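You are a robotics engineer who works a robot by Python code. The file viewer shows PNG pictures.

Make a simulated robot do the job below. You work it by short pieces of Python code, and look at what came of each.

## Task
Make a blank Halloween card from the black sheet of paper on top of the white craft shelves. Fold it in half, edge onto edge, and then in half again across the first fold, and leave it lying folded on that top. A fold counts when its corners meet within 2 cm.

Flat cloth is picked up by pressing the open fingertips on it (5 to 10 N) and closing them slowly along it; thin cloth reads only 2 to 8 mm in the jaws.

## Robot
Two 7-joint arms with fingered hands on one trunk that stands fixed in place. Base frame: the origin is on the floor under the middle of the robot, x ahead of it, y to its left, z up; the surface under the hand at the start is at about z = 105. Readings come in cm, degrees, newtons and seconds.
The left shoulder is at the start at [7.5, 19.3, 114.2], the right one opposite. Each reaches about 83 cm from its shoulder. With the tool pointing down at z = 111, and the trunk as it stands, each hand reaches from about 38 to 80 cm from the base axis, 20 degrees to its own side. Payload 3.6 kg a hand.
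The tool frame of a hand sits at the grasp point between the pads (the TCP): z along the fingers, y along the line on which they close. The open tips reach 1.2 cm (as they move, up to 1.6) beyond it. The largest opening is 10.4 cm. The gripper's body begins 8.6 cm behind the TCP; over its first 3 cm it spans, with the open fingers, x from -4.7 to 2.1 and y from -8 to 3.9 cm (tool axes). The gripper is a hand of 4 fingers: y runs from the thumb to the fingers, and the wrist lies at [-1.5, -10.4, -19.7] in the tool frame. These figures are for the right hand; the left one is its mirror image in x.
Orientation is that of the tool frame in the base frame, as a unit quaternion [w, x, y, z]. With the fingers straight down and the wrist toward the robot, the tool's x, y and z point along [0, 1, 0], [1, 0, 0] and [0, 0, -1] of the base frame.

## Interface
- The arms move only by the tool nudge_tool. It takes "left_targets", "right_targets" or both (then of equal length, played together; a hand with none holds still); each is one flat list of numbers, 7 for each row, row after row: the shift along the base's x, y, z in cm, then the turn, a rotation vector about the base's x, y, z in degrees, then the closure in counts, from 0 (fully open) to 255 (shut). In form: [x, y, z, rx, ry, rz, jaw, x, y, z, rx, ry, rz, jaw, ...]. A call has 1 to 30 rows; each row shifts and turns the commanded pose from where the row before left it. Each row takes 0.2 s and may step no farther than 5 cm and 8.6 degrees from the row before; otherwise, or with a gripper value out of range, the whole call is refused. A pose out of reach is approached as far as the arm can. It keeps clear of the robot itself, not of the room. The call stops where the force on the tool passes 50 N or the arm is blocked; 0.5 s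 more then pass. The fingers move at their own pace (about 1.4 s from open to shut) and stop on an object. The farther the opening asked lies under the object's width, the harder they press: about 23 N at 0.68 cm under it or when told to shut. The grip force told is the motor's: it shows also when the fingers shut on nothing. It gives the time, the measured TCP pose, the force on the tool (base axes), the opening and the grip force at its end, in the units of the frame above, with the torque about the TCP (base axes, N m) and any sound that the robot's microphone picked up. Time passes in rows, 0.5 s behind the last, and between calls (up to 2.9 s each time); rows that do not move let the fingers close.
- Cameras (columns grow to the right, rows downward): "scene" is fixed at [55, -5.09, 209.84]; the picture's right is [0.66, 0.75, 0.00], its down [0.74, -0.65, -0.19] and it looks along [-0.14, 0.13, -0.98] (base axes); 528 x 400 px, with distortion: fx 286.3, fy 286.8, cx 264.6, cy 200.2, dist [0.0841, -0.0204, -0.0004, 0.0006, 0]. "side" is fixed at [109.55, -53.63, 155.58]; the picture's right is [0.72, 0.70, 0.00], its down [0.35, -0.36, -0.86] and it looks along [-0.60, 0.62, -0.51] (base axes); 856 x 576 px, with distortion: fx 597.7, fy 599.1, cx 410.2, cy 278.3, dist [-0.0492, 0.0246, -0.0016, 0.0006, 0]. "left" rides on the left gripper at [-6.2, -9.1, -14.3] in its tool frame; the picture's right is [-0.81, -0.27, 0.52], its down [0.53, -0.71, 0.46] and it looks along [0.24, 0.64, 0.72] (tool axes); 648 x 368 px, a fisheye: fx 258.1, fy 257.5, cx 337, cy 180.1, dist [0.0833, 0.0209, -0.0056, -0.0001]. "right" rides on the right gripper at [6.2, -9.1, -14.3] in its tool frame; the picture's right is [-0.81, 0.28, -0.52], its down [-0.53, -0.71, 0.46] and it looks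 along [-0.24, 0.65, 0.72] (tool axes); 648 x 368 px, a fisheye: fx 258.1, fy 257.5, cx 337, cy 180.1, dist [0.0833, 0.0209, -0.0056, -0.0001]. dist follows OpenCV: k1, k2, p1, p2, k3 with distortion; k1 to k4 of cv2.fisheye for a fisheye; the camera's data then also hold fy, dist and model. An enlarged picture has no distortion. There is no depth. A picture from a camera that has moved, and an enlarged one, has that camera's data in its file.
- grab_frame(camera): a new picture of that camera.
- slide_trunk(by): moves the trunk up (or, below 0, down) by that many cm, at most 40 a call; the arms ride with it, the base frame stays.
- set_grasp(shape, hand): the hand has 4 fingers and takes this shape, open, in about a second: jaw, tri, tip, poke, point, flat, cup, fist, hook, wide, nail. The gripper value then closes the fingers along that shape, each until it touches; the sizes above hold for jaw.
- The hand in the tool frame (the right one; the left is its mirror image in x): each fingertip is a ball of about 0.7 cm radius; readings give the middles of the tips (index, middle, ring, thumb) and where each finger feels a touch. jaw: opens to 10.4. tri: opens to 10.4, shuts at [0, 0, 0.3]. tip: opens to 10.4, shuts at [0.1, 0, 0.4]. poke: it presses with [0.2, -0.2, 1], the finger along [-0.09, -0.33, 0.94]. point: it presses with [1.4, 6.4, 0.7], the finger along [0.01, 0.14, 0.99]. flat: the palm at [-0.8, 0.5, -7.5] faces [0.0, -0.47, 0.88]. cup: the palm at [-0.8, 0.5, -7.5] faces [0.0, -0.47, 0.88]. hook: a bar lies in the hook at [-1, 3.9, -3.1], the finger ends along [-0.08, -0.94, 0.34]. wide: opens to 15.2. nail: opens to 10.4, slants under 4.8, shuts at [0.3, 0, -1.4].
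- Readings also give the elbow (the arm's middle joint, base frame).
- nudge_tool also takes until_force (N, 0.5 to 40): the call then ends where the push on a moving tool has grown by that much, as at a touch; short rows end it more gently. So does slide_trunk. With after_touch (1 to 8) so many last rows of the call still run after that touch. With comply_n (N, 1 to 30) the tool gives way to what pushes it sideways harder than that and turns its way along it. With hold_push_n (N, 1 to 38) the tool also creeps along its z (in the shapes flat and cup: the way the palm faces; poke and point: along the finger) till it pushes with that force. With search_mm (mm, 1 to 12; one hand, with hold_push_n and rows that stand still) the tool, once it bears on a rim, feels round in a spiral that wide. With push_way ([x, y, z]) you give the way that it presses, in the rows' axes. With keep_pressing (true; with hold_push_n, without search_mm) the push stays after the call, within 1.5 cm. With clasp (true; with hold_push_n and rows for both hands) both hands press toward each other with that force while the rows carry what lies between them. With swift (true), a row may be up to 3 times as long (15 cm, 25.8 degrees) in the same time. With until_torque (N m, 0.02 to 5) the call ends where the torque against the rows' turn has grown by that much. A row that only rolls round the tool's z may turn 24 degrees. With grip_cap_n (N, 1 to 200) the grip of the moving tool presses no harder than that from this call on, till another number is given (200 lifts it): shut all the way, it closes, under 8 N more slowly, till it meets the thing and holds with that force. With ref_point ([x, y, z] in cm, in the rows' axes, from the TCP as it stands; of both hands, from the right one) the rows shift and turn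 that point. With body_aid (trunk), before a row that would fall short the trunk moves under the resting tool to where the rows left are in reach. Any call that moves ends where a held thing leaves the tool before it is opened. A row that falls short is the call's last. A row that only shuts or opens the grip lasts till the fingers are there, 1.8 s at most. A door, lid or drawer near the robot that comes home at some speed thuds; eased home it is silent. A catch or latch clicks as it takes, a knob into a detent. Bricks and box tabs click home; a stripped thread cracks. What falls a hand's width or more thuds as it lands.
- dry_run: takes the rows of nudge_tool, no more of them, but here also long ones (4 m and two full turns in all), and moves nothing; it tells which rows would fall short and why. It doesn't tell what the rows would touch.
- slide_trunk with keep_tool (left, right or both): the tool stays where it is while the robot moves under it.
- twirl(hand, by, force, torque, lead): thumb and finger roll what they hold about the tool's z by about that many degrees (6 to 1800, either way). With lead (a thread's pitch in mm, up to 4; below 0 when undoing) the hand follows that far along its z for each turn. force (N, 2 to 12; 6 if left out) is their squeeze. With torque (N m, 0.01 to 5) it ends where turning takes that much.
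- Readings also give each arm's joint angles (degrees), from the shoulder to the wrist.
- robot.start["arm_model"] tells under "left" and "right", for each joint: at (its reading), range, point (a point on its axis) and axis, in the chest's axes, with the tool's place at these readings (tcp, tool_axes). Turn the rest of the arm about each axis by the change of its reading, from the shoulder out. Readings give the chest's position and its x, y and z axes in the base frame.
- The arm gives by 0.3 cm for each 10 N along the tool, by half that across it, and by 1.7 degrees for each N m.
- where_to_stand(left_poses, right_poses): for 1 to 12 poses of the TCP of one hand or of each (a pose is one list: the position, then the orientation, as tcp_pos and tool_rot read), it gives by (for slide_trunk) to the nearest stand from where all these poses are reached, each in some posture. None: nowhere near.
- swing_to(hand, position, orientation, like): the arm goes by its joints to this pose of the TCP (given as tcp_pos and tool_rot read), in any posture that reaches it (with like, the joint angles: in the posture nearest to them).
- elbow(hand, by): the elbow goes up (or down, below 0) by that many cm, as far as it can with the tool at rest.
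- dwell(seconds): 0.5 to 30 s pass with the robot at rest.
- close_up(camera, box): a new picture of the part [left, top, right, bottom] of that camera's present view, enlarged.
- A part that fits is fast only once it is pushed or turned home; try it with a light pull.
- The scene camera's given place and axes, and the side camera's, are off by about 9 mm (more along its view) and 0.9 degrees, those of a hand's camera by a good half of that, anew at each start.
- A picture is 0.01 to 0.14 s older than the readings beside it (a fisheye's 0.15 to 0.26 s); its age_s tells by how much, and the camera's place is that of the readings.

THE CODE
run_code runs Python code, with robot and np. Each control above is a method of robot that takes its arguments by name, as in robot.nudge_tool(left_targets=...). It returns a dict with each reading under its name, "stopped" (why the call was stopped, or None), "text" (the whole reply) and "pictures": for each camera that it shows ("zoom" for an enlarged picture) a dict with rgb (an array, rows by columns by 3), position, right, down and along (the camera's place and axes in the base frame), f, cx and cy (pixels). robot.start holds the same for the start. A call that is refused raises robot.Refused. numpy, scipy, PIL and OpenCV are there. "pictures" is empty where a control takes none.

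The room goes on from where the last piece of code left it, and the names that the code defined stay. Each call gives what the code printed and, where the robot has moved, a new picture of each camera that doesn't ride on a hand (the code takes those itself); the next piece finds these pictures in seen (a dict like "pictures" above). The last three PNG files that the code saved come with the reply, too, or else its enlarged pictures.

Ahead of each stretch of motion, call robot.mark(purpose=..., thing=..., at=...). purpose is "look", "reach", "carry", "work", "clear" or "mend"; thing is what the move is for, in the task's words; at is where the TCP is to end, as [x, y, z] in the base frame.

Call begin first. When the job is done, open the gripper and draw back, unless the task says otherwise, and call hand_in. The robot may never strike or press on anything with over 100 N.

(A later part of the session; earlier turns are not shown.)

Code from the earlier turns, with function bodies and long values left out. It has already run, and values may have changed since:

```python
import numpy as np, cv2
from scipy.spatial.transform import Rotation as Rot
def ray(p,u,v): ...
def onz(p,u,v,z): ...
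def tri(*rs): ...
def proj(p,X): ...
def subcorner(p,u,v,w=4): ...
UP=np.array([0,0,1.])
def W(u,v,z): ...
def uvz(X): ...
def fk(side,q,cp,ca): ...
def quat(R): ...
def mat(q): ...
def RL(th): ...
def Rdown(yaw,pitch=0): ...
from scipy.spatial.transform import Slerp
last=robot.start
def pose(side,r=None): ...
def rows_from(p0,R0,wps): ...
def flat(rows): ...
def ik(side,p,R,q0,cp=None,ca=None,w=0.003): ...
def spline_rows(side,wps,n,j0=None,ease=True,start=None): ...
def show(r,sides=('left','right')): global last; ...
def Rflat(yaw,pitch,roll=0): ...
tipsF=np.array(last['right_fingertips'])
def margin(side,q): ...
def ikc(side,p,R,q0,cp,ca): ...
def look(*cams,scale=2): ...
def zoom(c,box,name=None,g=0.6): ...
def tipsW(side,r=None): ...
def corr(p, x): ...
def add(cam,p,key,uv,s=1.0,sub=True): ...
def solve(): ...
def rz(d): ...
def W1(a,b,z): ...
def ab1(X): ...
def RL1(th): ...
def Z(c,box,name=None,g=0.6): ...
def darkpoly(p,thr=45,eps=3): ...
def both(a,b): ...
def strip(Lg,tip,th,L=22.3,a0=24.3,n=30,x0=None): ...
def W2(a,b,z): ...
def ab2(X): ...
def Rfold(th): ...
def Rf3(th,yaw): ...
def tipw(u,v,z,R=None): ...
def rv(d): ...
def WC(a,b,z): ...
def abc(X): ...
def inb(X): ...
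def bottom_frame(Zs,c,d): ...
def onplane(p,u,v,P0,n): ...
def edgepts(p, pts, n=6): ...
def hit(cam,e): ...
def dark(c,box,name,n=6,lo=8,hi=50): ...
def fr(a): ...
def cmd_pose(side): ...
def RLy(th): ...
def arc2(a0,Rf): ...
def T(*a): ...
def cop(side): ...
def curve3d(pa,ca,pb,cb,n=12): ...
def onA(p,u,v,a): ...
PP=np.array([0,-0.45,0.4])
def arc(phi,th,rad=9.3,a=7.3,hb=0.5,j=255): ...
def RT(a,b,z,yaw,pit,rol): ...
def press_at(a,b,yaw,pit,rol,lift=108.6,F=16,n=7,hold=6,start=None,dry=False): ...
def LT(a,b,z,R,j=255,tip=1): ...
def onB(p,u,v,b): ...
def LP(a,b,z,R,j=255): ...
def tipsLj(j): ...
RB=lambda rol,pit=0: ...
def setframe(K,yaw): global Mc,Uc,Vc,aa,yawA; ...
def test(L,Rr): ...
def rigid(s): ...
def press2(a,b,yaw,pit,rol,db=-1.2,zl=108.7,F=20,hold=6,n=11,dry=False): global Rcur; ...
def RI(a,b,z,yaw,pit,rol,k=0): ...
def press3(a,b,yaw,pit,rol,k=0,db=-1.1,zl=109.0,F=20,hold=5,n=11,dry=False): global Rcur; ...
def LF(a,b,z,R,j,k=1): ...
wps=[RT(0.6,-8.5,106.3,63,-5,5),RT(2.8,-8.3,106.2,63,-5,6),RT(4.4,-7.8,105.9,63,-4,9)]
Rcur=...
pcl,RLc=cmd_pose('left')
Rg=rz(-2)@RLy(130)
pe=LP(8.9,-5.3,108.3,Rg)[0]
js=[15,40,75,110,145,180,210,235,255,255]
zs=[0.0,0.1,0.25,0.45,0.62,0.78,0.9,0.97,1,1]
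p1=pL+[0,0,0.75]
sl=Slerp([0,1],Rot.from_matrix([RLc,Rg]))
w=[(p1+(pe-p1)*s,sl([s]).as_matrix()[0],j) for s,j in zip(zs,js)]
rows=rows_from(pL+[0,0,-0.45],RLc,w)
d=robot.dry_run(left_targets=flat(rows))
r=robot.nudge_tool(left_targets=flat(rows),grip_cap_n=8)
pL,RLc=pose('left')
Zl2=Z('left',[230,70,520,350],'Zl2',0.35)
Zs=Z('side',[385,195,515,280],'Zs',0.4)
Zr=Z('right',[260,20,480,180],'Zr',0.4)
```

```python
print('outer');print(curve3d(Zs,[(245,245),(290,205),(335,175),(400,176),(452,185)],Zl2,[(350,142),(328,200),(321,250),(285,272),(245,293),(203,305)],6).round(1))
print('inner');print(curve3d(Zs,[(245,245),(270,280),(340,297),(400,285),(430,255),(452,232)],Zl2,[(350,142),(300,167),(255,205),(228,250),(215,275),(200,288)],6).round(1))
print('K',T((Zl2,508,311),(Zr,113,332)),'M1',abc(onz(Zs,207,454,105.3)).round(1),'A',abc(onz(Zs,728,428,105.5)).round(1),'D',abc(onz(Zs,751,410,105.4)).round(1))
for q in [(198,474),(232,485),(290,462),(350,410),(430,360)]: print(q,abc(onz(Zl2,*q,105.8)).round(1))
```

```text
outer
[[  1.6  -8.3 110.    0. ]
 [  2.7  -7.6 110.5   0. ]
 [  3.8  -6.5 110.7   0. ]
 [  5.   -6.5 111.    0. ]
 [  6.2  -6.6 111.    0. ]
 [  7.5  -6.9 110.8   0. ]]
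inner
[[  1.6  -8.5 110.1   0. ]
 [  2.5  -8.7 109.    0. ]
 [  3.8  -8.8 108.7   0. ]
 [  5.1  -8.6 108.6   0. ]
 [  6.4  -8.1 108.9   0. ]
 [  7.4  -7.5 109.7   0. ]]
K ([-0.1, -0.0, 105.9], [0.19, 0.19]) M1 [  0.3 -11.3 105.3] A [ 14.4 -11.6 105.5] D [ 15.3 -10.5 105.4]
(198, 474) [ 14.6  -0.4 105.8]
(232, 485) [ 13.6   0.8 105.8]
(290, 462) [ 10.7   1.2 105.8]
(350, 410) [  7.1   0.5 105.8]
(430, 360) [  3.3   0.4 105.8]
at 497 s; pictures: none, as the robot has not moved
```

```python
setframe(WC(-0.15,0.1,0),52)
pL,RLc=pose('left');print(abc(pL+RLc@PP))
R1=rz(-4.5)@RLy(126);R2=rz(-4.5)@RLy(122)
wl=[LP(8.95,-8.0,107.9,R1),LP(8.95,-10.3,107.2,R2),LP(8.95,-10.3,106.3,R2)]
d=robot.dry_run(left_targets=flat(rows_from(pL,RLc,wl)));print(d['text'][:300])
rows=spline_rows('left',wl[:1],7)
robot.mark(purpose='work',thing='black sheet: draw the flap past the edge to widen the crease',at=wl[-1][0].round(1).tolist())
r=robot.nudge_tool(left_targets=flat(rows),until_force=10);show(r)
pL,RLc=pose('left');print('pinch',abc(pL+RLc@PP).round(2))
Zl2=Z('left',[230,70,520,350],'Zl2',0.35)
Zs=Z('side',[385,195,515,280],'Zs',0.4)
Zr=Z('right',[260,20,480,180],'Zr',0.4)
```

```text
[  8.96  -5.49 107.75]
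every row is in reach
left fingertips at the last pose, as now bent (base frame): [[51.6, 20.3, 106.0], [52.7, 21.8, 106.1], [53.9, 23.0, 106.4], [51.3, 21.5, 106.6]]
t 499.3 stopped None
left tcp uvz [ 20.1   13.83 107.98] F [-0.8, 1.0, 0.8] T [-0.02, 0.0, 0.02] gap 0.02 grip 8.1 q [-21.3, 142.2, 60.2, 82.4, 119.8, -89.4, -5.8] elbow [ -5.14   9.86 128.45]
   tips [[20.15, 13.11, 107.57], [19.86, 14.93, 107.59], [20.01, 16.68, 107.91], [19.14, 13.78, 108.21]]
right tcp uvz [ 21.41  -0.85 102.32] F [0.9, 1.4, 20.8] T [1.66, -1.33, -0.02] gap 0.0 grip 0.0 q [119.3, 27.6, -76.4, 117.9, -100.8, 58.5, -147.2] elbow [ 46.18 -34.55 113.57]
   tips [[18.09, 7.71, 106.35], [19.96, 9.35, 105.68], [22.34, 9.06, 105.67], [16.93, 2.88, 108.33]]
  | right_still pressing with: 20
  | right_touch: [-, [-1.17, 10.49, -1.32], [-3.42, 9.55, -1.85], -]
  | left joints allow a turn about the tool's z of: [40.0, -60.0]
  | chest position: [5.8, -0.08, 114.51]
pinch [  8.88  -8.   107.92]
at 499 s; pictures: scene, side, Zl2.png, Zs.png, Zr.png
```

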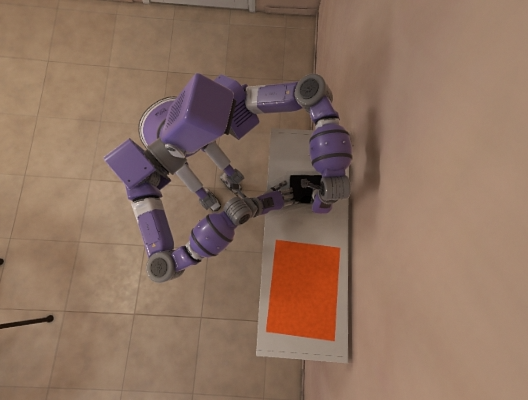

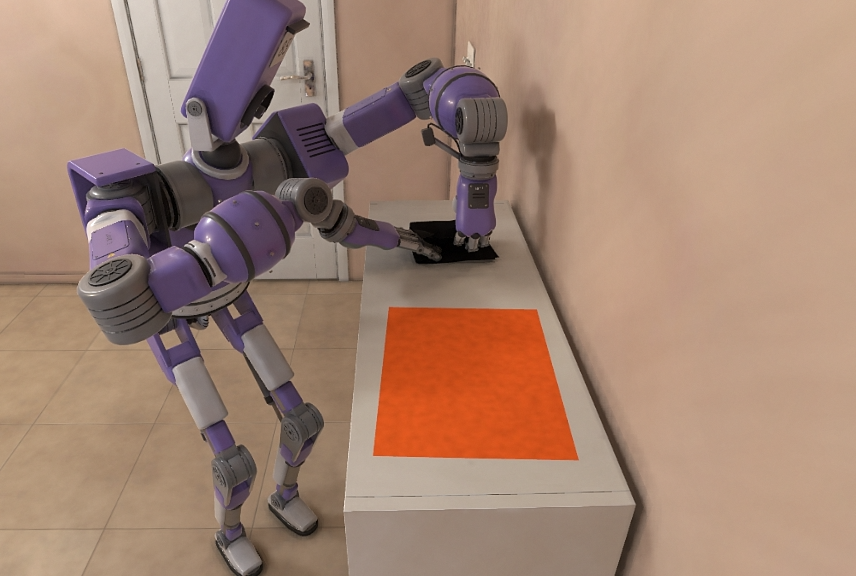

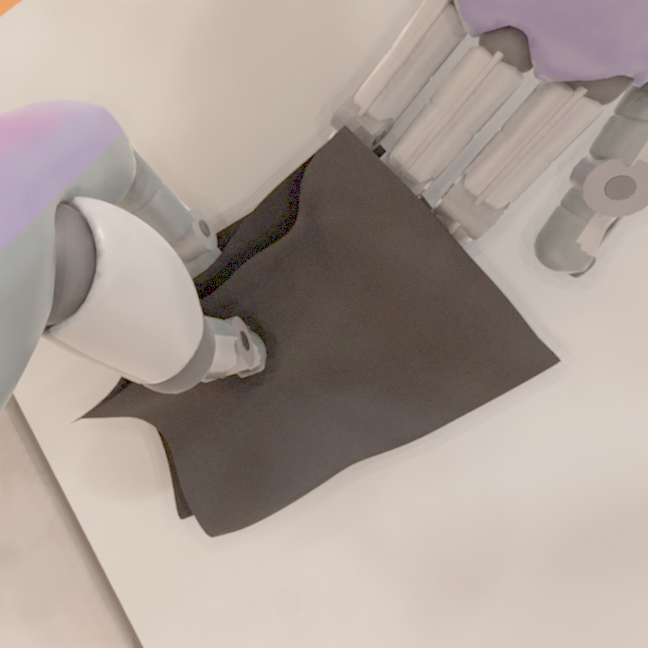

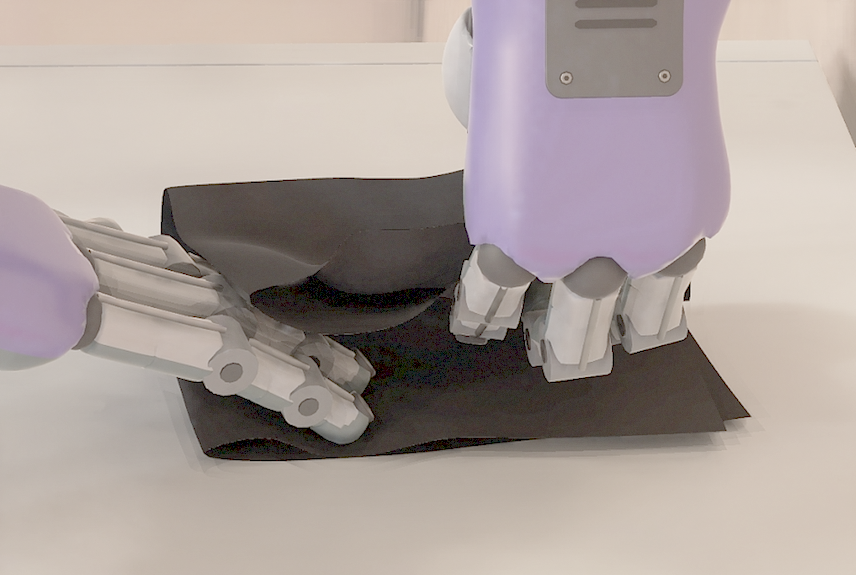

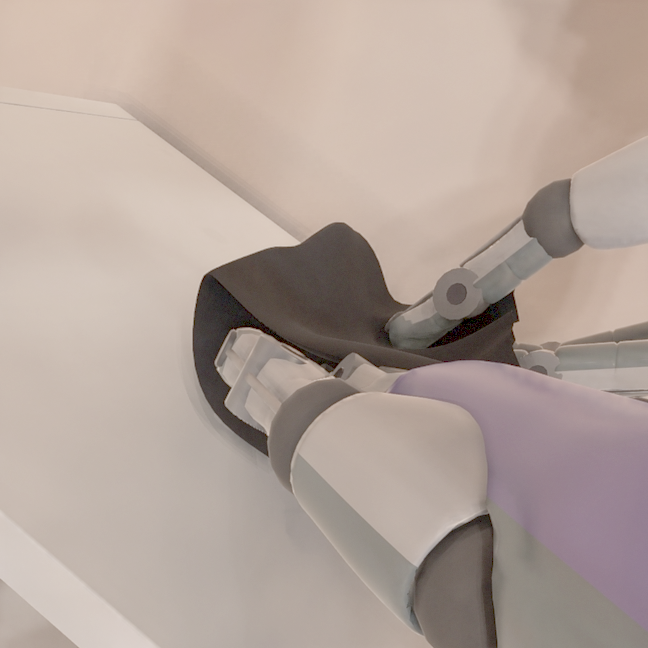

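```python
rows=spline_rows('left',[LP(8.95,-10.2,107.0,R2)],7)
r=robot.nudge_tool(left_targets=flat(rows),until_force=10);show(r)
pL,RLc=pose('left');print('pinch',abc(pL+RLc@PP).round(2),abc(tipsW('left')).round(1).tolist())
Zl2=Z('left',[230,70,560,368],'Zl2',0.35)
Zs=Z('side',[385,195,515,280],'Zs',0.4)
Zr=Z('right',[280,40,480,180],'Zr',0.4)
```

```text
t 501.2 stopped None
left tcp uvz [ 22.12  14.03 107.16] F [-1.7, -0.4, 1.5] T [0.0, 0.06, 0.07] gap 0.02 grip 7.4 q [-22.9, 142.7, 60.8, 81.3, 119.3, -85.1, -5.7] elbow [ -4.77  10.13 128.2 ]
   tips [[22.24, 13.32, 106.57], [21.9, 15.13, 106.76], [22.02, 16.88, 107.09], [21.15, 13.97, 107.33]]
right tcp uvz [ 21.41  -0.86 102.36] F [0.8, 0.6, 20.1] T [1.57, -1.27, -0.08] gap 0.0 grip 0.1 q [119.4, 27.5, -76.3, 117.8, -100.7, 58.7, -147.1] elbow [ 46.31 -34.97 113.69]
   tips [[18.1, 7.7, 106.39], [19.92, 9.38, 105.77], [22.36, 9.04, 105.72], [16.92, 2.87, 108.37]]
  | right_still pressing with: 20
  | right_touch: [-, [-1.08, 10.4, -1.31], [-3.44, 9.6, -1.75], -]
  | left joints allow a turn about the tool's z of: [40.0, -60.0]
  | chest position: [5.79, -0.08, 114.51]
pinch [  8.92 -10.04 107.06] [[8.2, -10.7, 106.6], [10.0, -10.5, 106.8], [11.7, -10.8, 107.1], [8.9, -9.7, 107.3]]
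at 501 s; pictures: scene, side, Zl2.png, Zs.png, Zr.png
```

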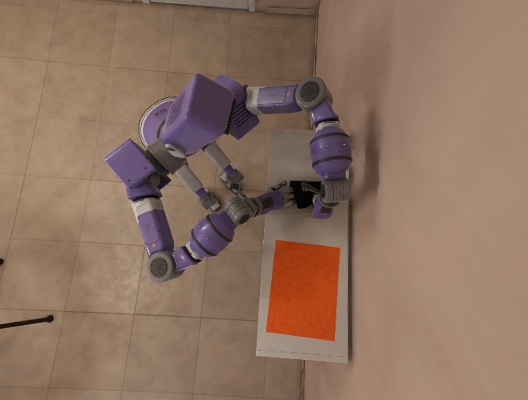

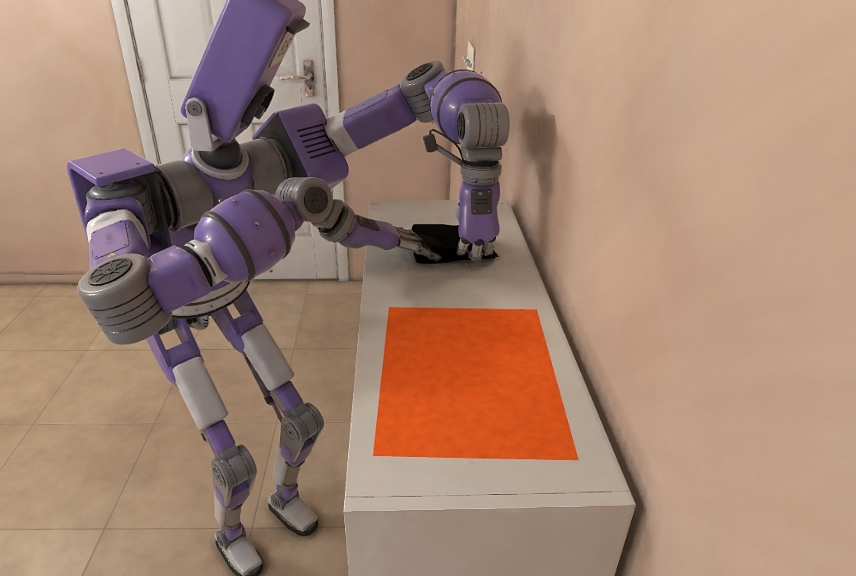

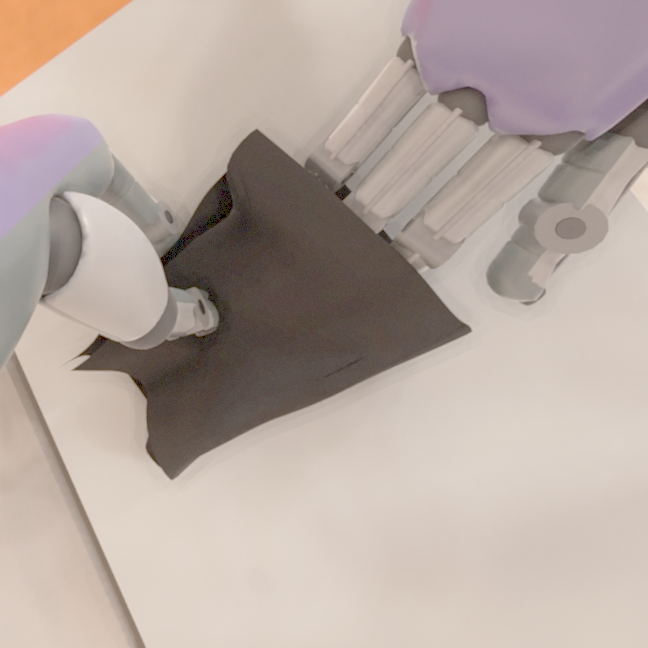

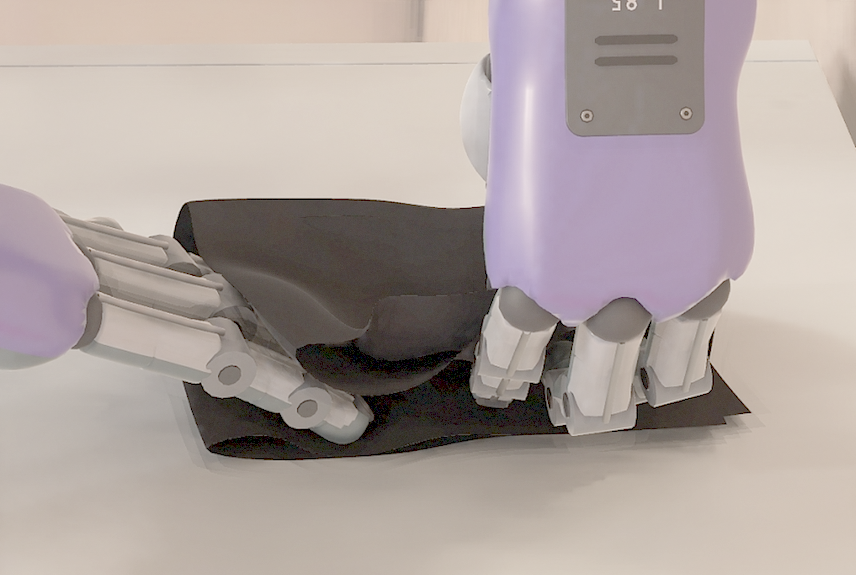

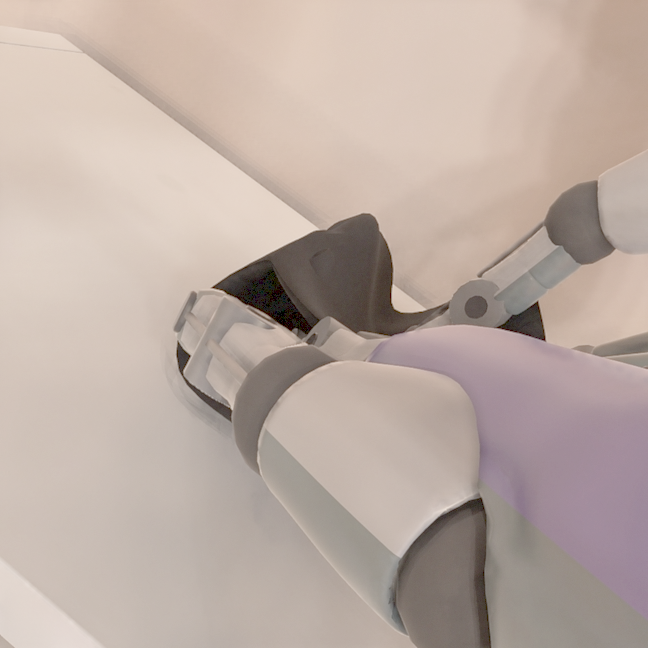

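```python
print([abc(onz(Zs,*q,105.4)).round(1).tolist() for q in [(400,451),(470,438),(560,433),(650,428),(724,424),(751,412)]])
robot.mark(purpose='work',thing='black sheet: hold flap and base together',at=(pL-0.9*UP).round(1).tolist())
r=robot.nudge_tool(left_targets=flat([[0,0,-0.3,0,0,0,255]]*2+[[0,0,0,0,0,0,255]]*4),hold_push_n=20,push_way=[0,0,-1],keep_pressing=True);show(r)
pL,RLc=pose('left');print('pinch',abc(pL+RLc@PP).round(2),abc(tipsW('left')).round(1).tolist(),abc(cop('left')).round(1))
Zl2=Z('left',[230,70,560,368],'Zl2',0.35)
Zs=Z('side',[385,195,515,280],'Zs',0.4)
Zr=Z('right',[280,40,480,180],'Zr',0.4)
```

```text
[[5.1, -12.1, 105.4], [7.0, -11.7, 105.4], [9.5, -11.8, 105.4], [12.0, -11.9, 105.4], [14.0, -11.9, 105.4], [14.9, -11.4, 105.4]]
t 502.7 stopped None
left tcp uvz [ 22.38  13.74 106.1 ] F [-3.1, -3.0, 19.6] T [0.03, 0.18, 0.08] gap 0.02 grip 8.2 q [-23.7, 142.5, 60.5, 82.4, 118.7, -83.4, -5.3] elbow [ -4.64  10.41 127.71]
   tips [[22.28, 13.14, 105.74], [22.12, 14.81, 105.79], [22.28, 16.59, 106.03], [21.2, 13.62, 106.27]]
right tcp uvz [ 21.4   -0.94 102.36] F [3.0, 1.6, 20.2] T [1.54, -1.21, -0.05] gap 9.61 grip 0.1 q [119.4, 27.5, -76.4, 117.6, -100.6, 58.7, -147.2] elbow [ 46.09 -34.67 113.47]
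   tips [[18.24, 7.59, 106.23], [19.98, 9.3, 105.75], [22.36, 9.12, 105.65], [16.92, 2.82, 108.36]]
  | left_mean force: [-1.72, -1.83, 17.51]
  | left_still pressing with: 20
  | right_mean force: [2.23, 1.32, 19.78]
  | right_still pressing with: 20
  | right_touch: [-, [-1.17, 10.52, -1.23], -, -]
  | left joints allow a turn about the tool's z of: [40.0, -60.0]
  | chest position: [5.75, -0.21, 114.53]
pinch [  8.6  -10.27 106.  ] [[8.0, -10.7, 105.7], [9.7, -10.7, 105.8], [11.4, -11.0, 106.0], [8.5, -9.7, 106.3]] [  8.3 -10.1 105. ]
at 503 s; pictures: scene, side, Zl2.png, Zs.png, Zr.png
```

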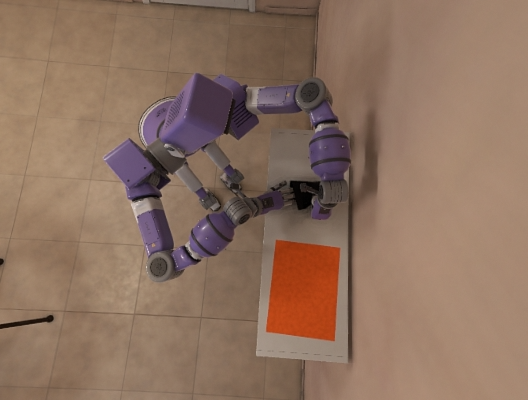

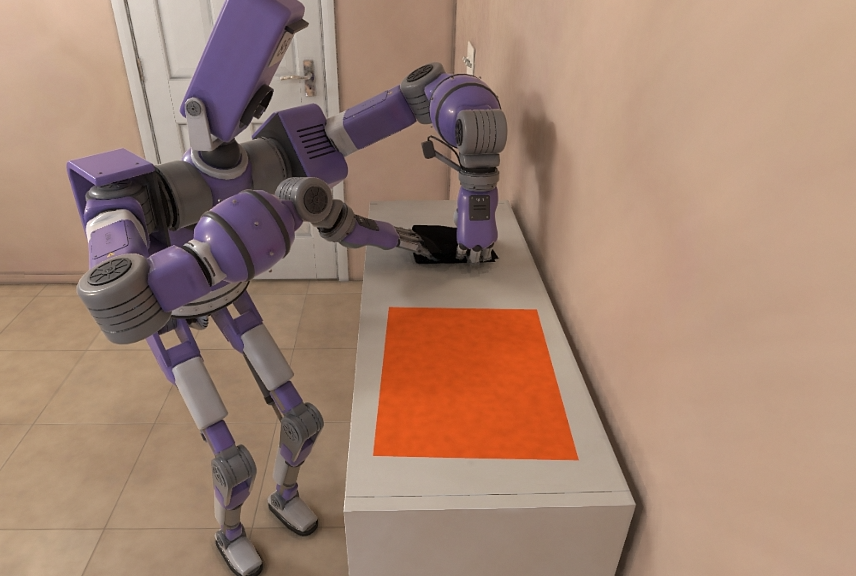

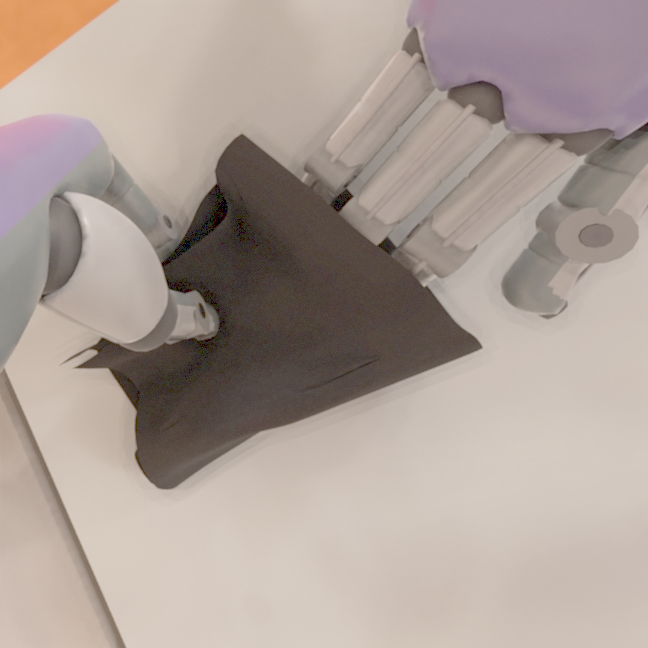

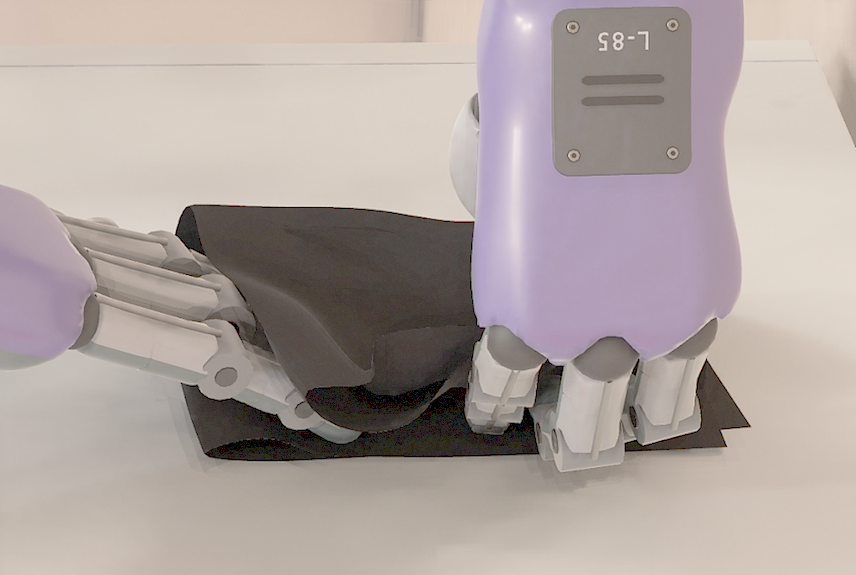

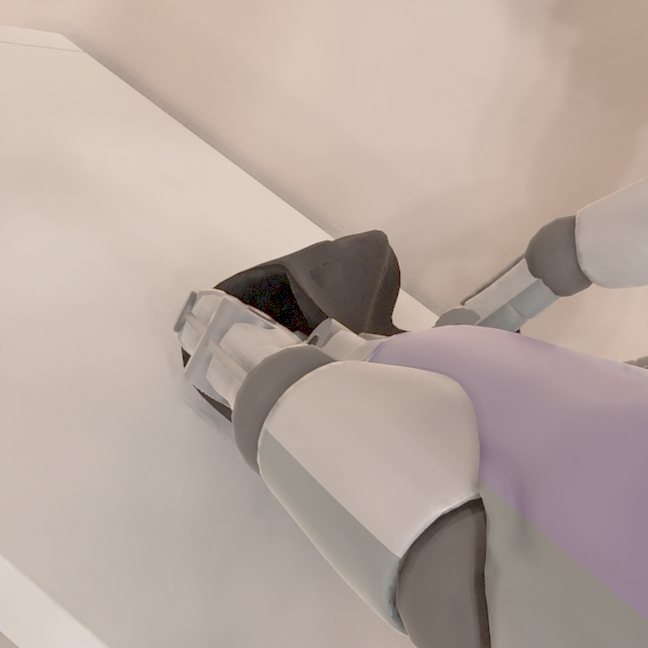

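```python
print('Ktop',T((Zs,191,206),(Zr,284,266)))
for z in (106.5,107.5,108.5): print(z,[abc(onz(Zl2,*q,z)).round(1).tolist() for q in [(483,347),(370,390),(260,431),(165,489)]])
print([onA(Zr,*q,0.3).round(1).tolist() for q in [(284,266),(250,268),(215,287),(183,355),(200,395),(230,420)]])
print([onA(Zr,*q,14).round(1).tolist() for q in [(383,231),(360,233),(335,240),(398,265),(395,325)]])
print('M2',T((Zs,305,397),(Zl2,243,134)))
print([onB(Zs,*q,-4.3).round(1).tolist() for q in [(191,206),(330,208),(470,222)]])
```

```text
Ktop ([0.5, -5.1, 109.7], [0.08, 0.08])
106.5 [[-0.2, -2.7, 106.5], [4.2, -3.3, 106.5], [9.1, -4.1, 106.5], [14.8, -4.0, 106.5]]
107.5 [[-0.0, -3.1, 107.5], [4.1, -3.7, 107.5], [8.7, -4.4, 107.5], [14.0, -4.4, 107.5]]
108.5 [[0.1, -3.6, 108.5], [4.0, -4.1, 108.5], [8.3, -4.8, 108.5], [13.3, -4.7, 108.5]]
[[0.3, -5.1, 109.8], [0.3, -4.4, 109.3], [0.3, -3.9, 108.4], [0.3, -4.0, 106.4], [0.3, -5.0, 105.7], [0.3, -6.0, 105.6]]
[[14.0, -6.3, 108.6], [14.0, -5.6, 108.1], [14.0, -4.9, 107.3], [14.0, -7.6, 107.9], [14.0, -8.9, 106.0]]
M2 ([1.9, -14.5, 108.5], [0.06, 0.06])
[[0.6, -4.3, 109.2], [4.5, -4.3, 108.9], [8.5, -4.3, 108.2]]
at 503 s; pictures: none, as the robot has not moved
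```

```python
print('outer');print(curve3d(Zs,[(305,397),(345,388),(375,375),(372,350),(385,333),(430,327),(470,325)],Zl2,[(243,134),(220,158),(216,185),(228,210),(210,230),(185,248),(163,264)],7).round(1))
print('inner');print(curve3d(Zs,[(305,397),(330,420),(380,432),(420,415),(445,390),(468,370)],Zl2,[(243,134),(225,170),(205,200),(185,235),(170,258)],6).round(1))
Zr2=Z('right',[325,75,425,140],'Zr2',0.28)
Zl4=Z('left',[245,190,365,310],'Zl4',0.3)
Zc=Z('scene',[278,160,338,220],'Zc',0.4)
```

```text
outer
[[  2.  -14.5 108.5   0. ]
 [  2.9 -14.4 108.6   0. ]
 [  3.9 -13.7 108.5   0. ]
 [  4.2 -12.4 108.7   0. ]
 [  5.  -12.2 109.    0. ]
 [  5.9 -12.2 109.1   0. ]
 [  6.8 -12.3 109.1   0. ]]
inner
[[  2.  -14.5 108.5   0. ]
 [  2.8 -14.3 107.6   0. ]
 [  3.9 -14.  107.1   0. ]
 [  4.9 -13.7 107.2   0. ]
 [  5.8 -13.2 107.6   0. ]
 [  6.7 -12.7 108.    0. ]]
at 503 s; pictures: Zr2.png, Zl4.png, Zc.png
```

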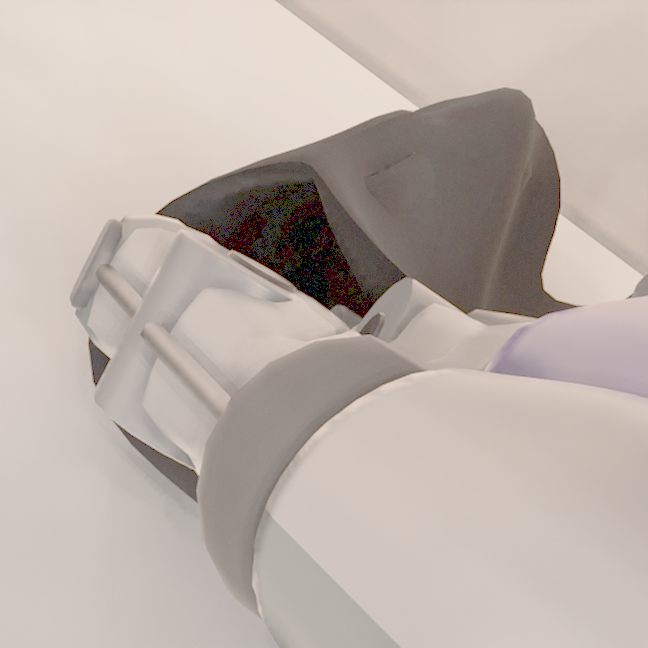

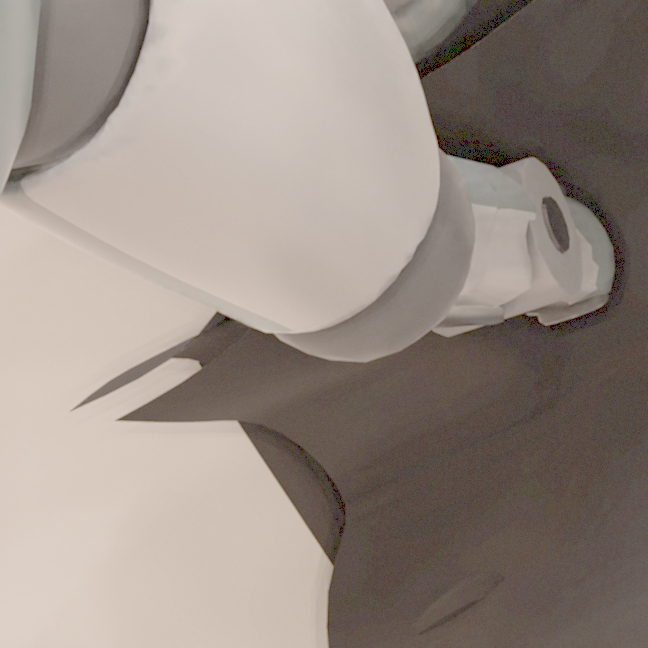

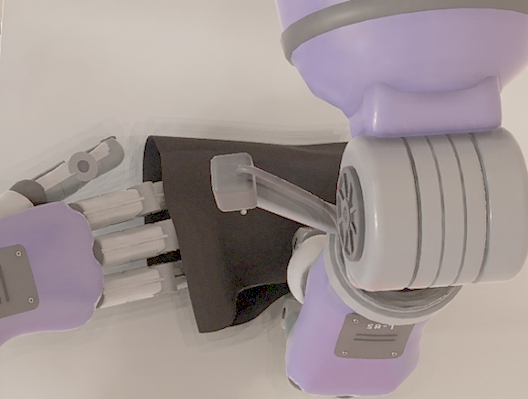

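```python
pc,_=cmd_pose('right');pc=pc+[0,0,0.65];pr,_=pose('right');print(pc-pr)
p1=pr+[0,0,0.8];h=np.array([np.cos(np.radians(63)),np.sin(np.radians(63)),0])
wps=[(p1-6.3*h+0.6*UP,Rcur,0),RT(-2.4,-8.4,110.0,61,-3,6),RT(0.8,-8.5,111.9,57,-5,2),RT(5.3,-8.7,110.8,54,-6,0)]
rows=rows_from(pc,Rcur,[(0.5*(pc+p1),Rcur,0),(p1,Rcur,0)])+spline_rows('right',wps,17,start=(p1,Rcur))
d=robot.dry_run(right_targets=flat(rows));print(d['text'][:400])
print(abc(tipsF@wps[-1][1].T+wps[-1][0]).round(1))
if d['text'].startswith('every'):
    robot.mark(purpose='reach',thing='black sheet: inner side of the hinge loop',at=wps[-1][0].round(1).tolist())
    r=robot.nudge_tool(right_targets=flat(rows));show(r);Rcur=wps[-1][1]
    print(abc(tipsW('right')).round(1).tolist(),abc(tipsW('left')).round(1).tolist())
    Zl2=Z('left',[230,70,560,368],'Zl2',0.35)
    Zs=Z('side',[385,195,515,280],'Zs',0.4)
    Zr=Z('right',[270,60,490,230],'Zr',0.4)
```

```text
[-0.    0.02 -1.37]
every row is in reach
right fingertips at the last pose, as now bent (base frame): [[45.5, 19.8, 111.4], [48.0, 19.3, 111.0], [49.3, 17.3, 111.3], [40.8, 18.0, 113.2]]
[[  4.1  -6.5 111.1]
 [  5.3  -8.7 110.8]
 [  4.4 -10.8 111. ]
 [ -0.5  -2.9 112.8]]
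t 507.1 stopped None
left tcp uvz [ 22.35  13.84 106.23] F [-1.2, -3.1, 20.9] T [0.02, 0.15, 0.05] gap 0.02 grip 7.9 q [-24.3, 142.4, 60.3, 82.7, 118.5, -82.7, -5.3] elbow [ -4.67  10.53 128.33]
   tips [[22.14, 13.22, 105.95], [22.09, 14.92, 105.92], [22.25, 16.69, 106.16], [21.17, 13.73, 106.4]]
right tcp uvz [ 20.65  -0.41 108.05] F [0.2, 0.0, -1.2] T [0.01, 0.0, -0.02] gap 0.0 grip 0.1 q [130.8, 20.5, -75.9, 117.2, -103.5, 70.8, -132.3] elbow [ 44.3 -31.8 120.4]
   tips [[18.34, 8.72, 111.56], [20.48, 10.04, 111.0], [22.77, 9.45, 111.4], [16.06, 4.18, 113.34]]
  | left_still pressing with: 20
  | right joints allow a turn about the tool's z of: [110.0, -20.0]
  | chest position: [5.7, -0.01, 114.96]
[[3.9, -6.4, 111.6], [5.0, -8.7, 111.0], [4.3, -10.9, 111.4], [-0.5, -3.8, 113.3]] [[8.1, -10.6, 105.9], [9.8, -10.7, 105.9], [11.5, -11.0, 106.2], [8.6, -9.7, 106.4]]
at 507 s; pictures: scene, side, Zl2.png, Zs.png, Zr.png
```

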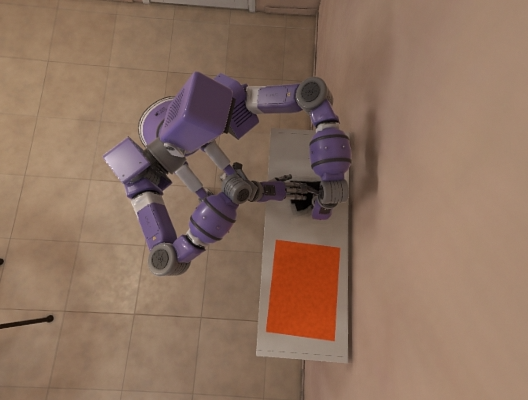

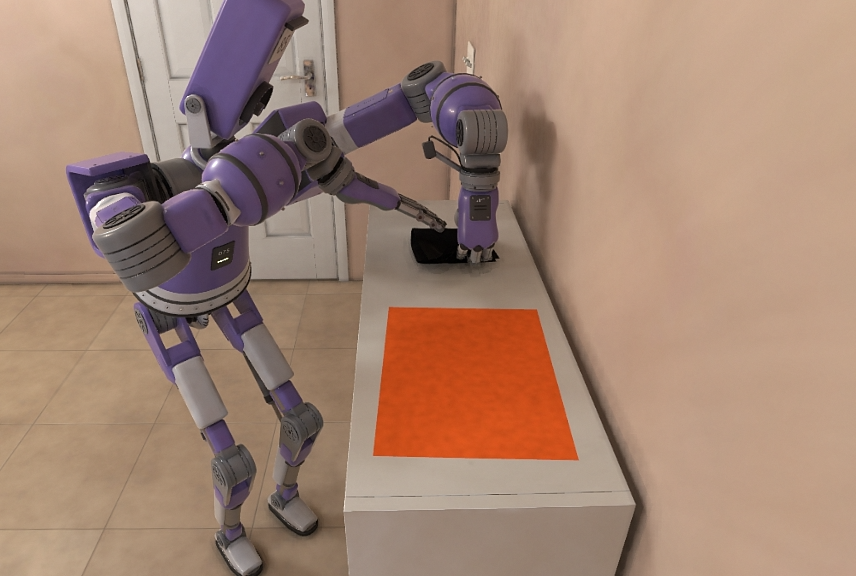

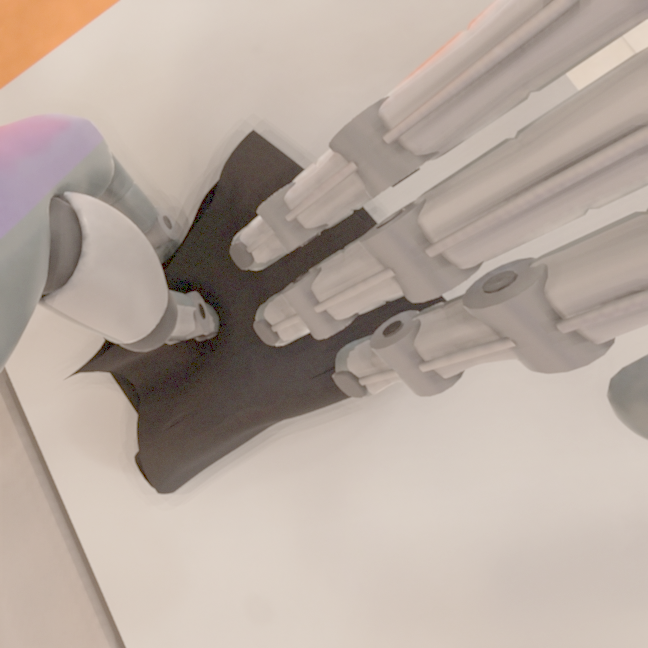

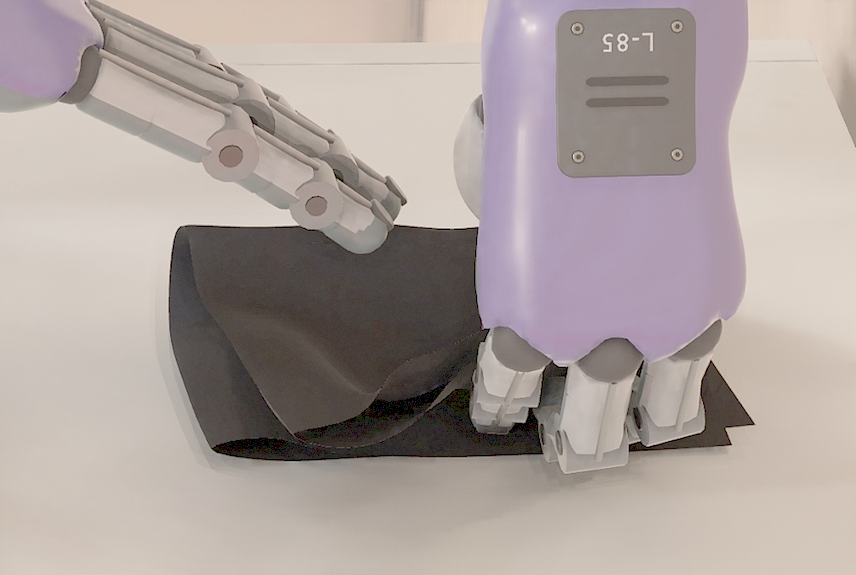

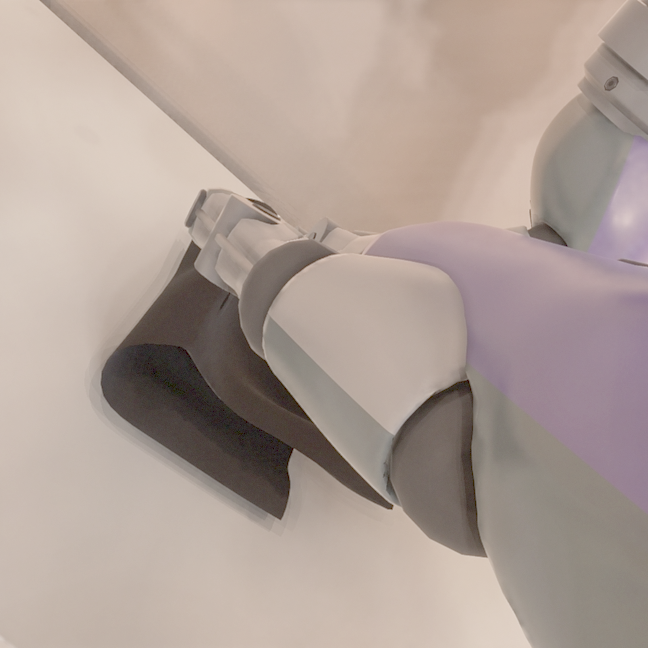

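```python
print([onA(Zr,*q,0.2).round(1).tolist() for q in [(281,518),(130,420),(101,380),(115,350),(150,343),(188,350)]])
print(T((Zr,188,350),(Zs,186,227)),T((Zr,392,508),(Zs,293,434)),T((Zr,281,518),(Zs,211,447)))
print([onA(Zr,*q,1.0).round(1).tolist() for q in [(215,400),(250,425),(290,447)]])
print('D',abc(onz(Zs,755,424,105.3)).round(1),'A',abc(onz(Zs,731,445,105.3)).round(1))
print([abc(onz(Zl2,*q,107.5)).round(1).tolist() for q in [(345,400),(270,427),(165,492)]])
```

```text
[[0.2, -11.9, 105.8], [0.2, -5.5, 105.6], [0.2, -3.9, 106.4], [0.2, -3.7, 107.7], [0.2, -4.3, 108.7], [0.2, -5.4, 109.4]]
([0.3, -5.4, 109.2], [0.07, 0.07]) ([1.7, -15.1, 107.9], [0.11, 0.11]) ([0.1, -11.9, 105.8], [0.1, 0.1])
[[1.0, -7.3, 107.8], [1.0, -8.8, 107.8], [1.0, -10.3, 108.0]]
D [ 14.9 -11.9 105.3] A [ 13.9 -12.9 105.3]
[[5.0, -3.9, 107.5], [8.2, -4.5, 107.5], [14.1, -4.3, 107.5]]
at 507 s; pictures: none, as the robot has not moved
```

```python
wps=[RI(4.4,-7.1,109.6,54,-6,-1),RI(4.8,-6.0,108.2,54,-6,-2),RI(5.2,-4.6,107.0,54,-6,-3),RI(5.4,-3.0,106.1,54,-6,-3)]
rows=spline_rows('right',wps,12)
d=robot.dry_run(right_targets=flat(rows));print(d['text'][:300])
if d['text'].startswith('every'):
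    robot.mark(purpose='work',thing='black sheet: smooth the hinge loop outward',at=wps[-1][0].round(1).tolist())
    r=robot.nudge_tool(right_targets=flat(rows));show(r);Rcur=wps[-1][1]
    print(abc(tipsW('right')).round(1).tolist(),abc(tipsW('left')).round(1).tolist())
    Zl2=Z('left',[230,70,560,368],'Zl2',0.35)
    Zs=Z('side',[385,195,515,280],'Zs',0.4)
    Zr=Z('right',[270,60,490,230],'Zr',0.4)
```

```text
every row is in reach
right fingertips at the last pose, as now bent (base frame): [[43.9, 23.3, 106.3], [46.4, 22.8, 105.9], [47.7, 20.9, 106.4], [39.1, 21.6, 107.9]]
t 509.9 stopped None
left tcp uvz [ 22.36  13.93 105.94] F [-3.4, -0.5, 18.3] T [0.08, 0.03, -0.06] gap 0.02 grip 8.3 q [-24.3, 142.2, 60.1, 83.0, 118.2, -82.5, -5.3] elbow [ -4.58  10.39 128.13]
   tips [[21.98, 13.41, 105.82], [22.11, 15.08, 105.77], [22.28, 16.79, 105.88], [20.96, 14.03, 106.14]]
right tcp uvz [ 17.31   1.35 102.95] F [3.8, -3.5, 2.3] T [0.3, 0.03, -0.56] gap 9.61 grip 0.0 q [127.6, 13.4, -82.0, 119.1, -116.3, 71.7, -122.6] elbow [ 42.1  -28.25 118.29]
   tips [[15.4, 10.5, 106.47], [17.28, 11.65, 106.23], [19.55, 11.09, 106.55], [12.6, 5.99, 108.09]]
  | left_still pressing with: 20
  | right joints allow a turn about the tool's z of: [130.0, -30.0]
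  | chest position: [5.73, -0.01, 114.96]
[[5.9, -3.6, 106.5], [6.9, -5.6, 106.2], [6.2, -7.8, 106.6], [1.6, -0.5, 108.1]] [[8.3, -10.4, 105.8], [9.9, -10.7, 105.8], [11.6, -11.0, 105.9], [9.0, -9.5, 106.1]]
at 510 s; pictures: scene, side, Zl2.png, Zs.png, Zr.png
```

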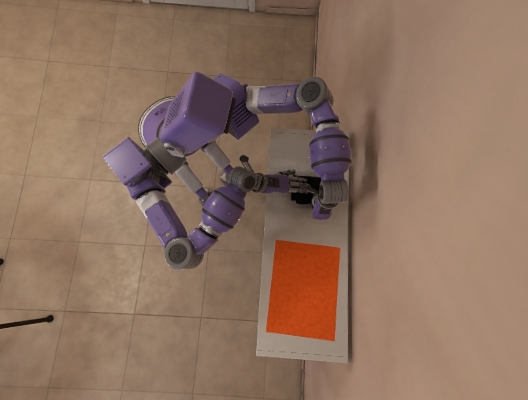

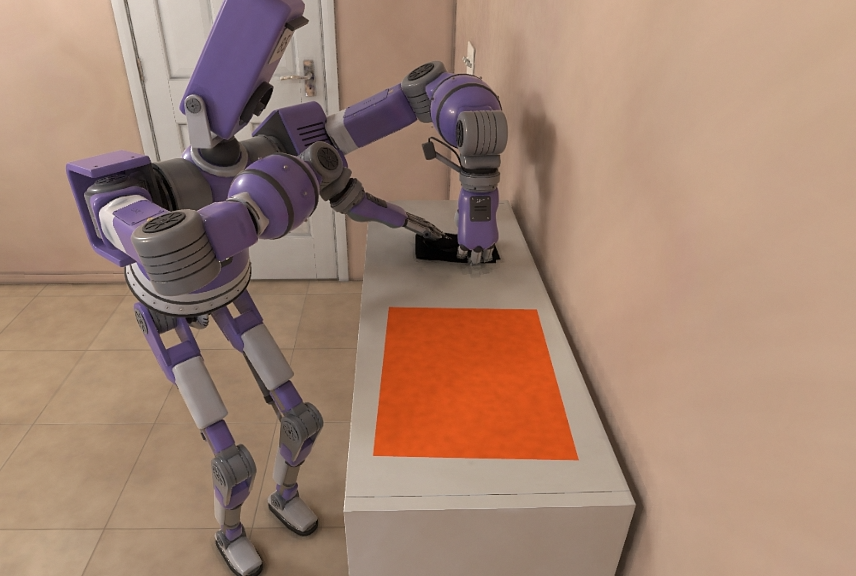

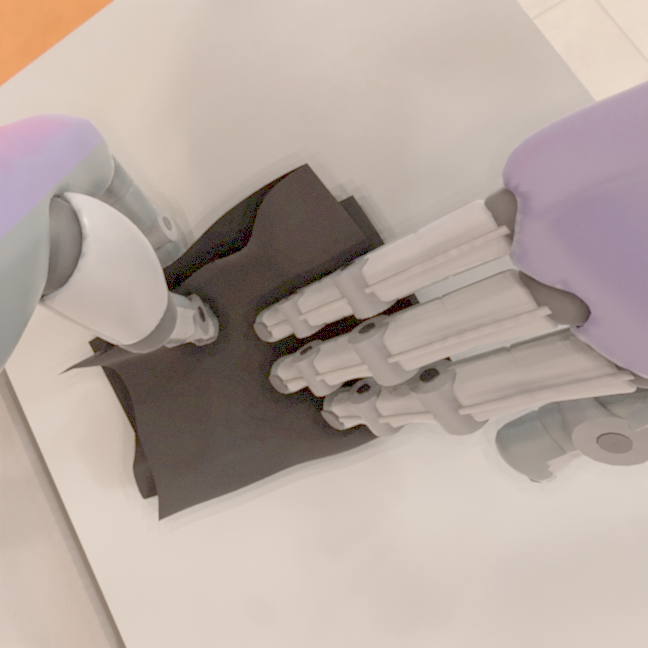

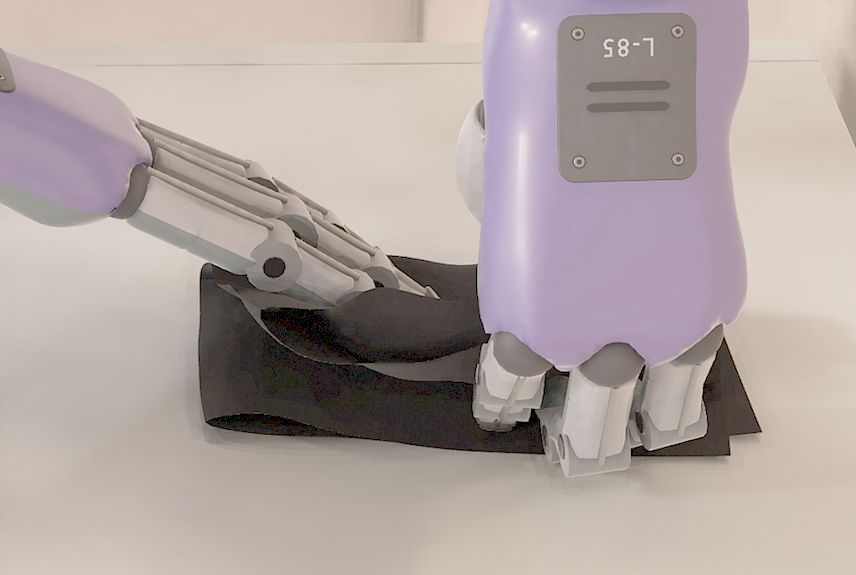

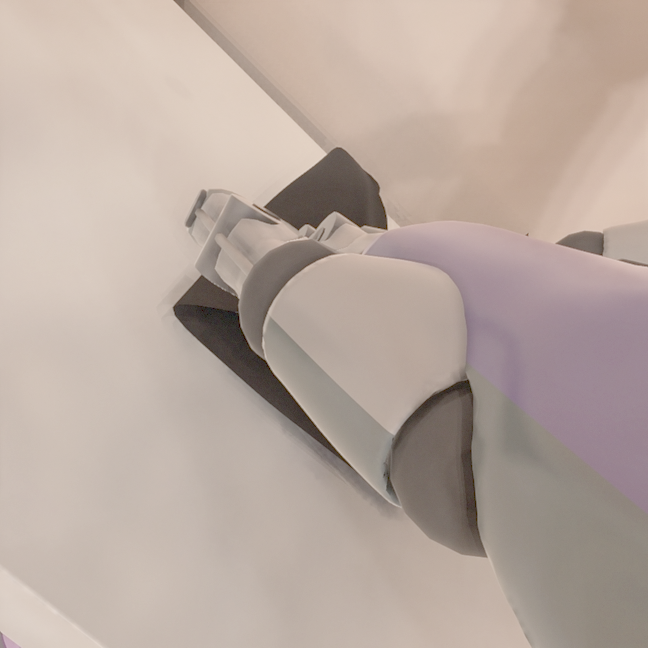

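```python
print('M1',T((Zs,205,419),(Zl2,352,196)),'M2',T((Zl2,306,164),(Zs,262,310)),'K',T((Zr,174,308),(Zs,201,268)),abc(onz(Zr,174,308,106)).round(1))
print('D',abc(onz(Zs,763,431,105.3)).round(1),'A',abc(onz(Zs,731,455,105.3)).round(1))
for z in (106,107): print([abc(onz(Zl2,*q,z)).round(1).tolist() for q in [(375,437),(290,465),(160,519),(143,498)]])
print('far top',T((Zr,337,147),(Zl2,160,519)))
```

```text
M1 ([0.0, -10.2, 105.7], [0.07, 0.07]) M2 ([1.2, -12.0, 109.8], [0.11, 0.11]) K ([1.4, -1.1, 105.6], [0.11, 0.11]) [  0.5  -1.  106. ]
D [ 15.  -12.3 105.3] A [ 13.8 -13.5 105.3]
[[5.3, -1.7, 106.0], [9.1, -2.3, 106.0], [16.2, -3.0, 106.0], [16.4, -4.2, 106.0]]
[[5.2, -2.2, 107.0], [8.7, -2.8, 107.0], [15.4, -3.4, 107.0], [15.6, -4.5, 107.0]]
far top ([14.8, -3.8, 107.8], [0.08, 0.08])
at 510 s; pictures: none, as the robot has not moved
```

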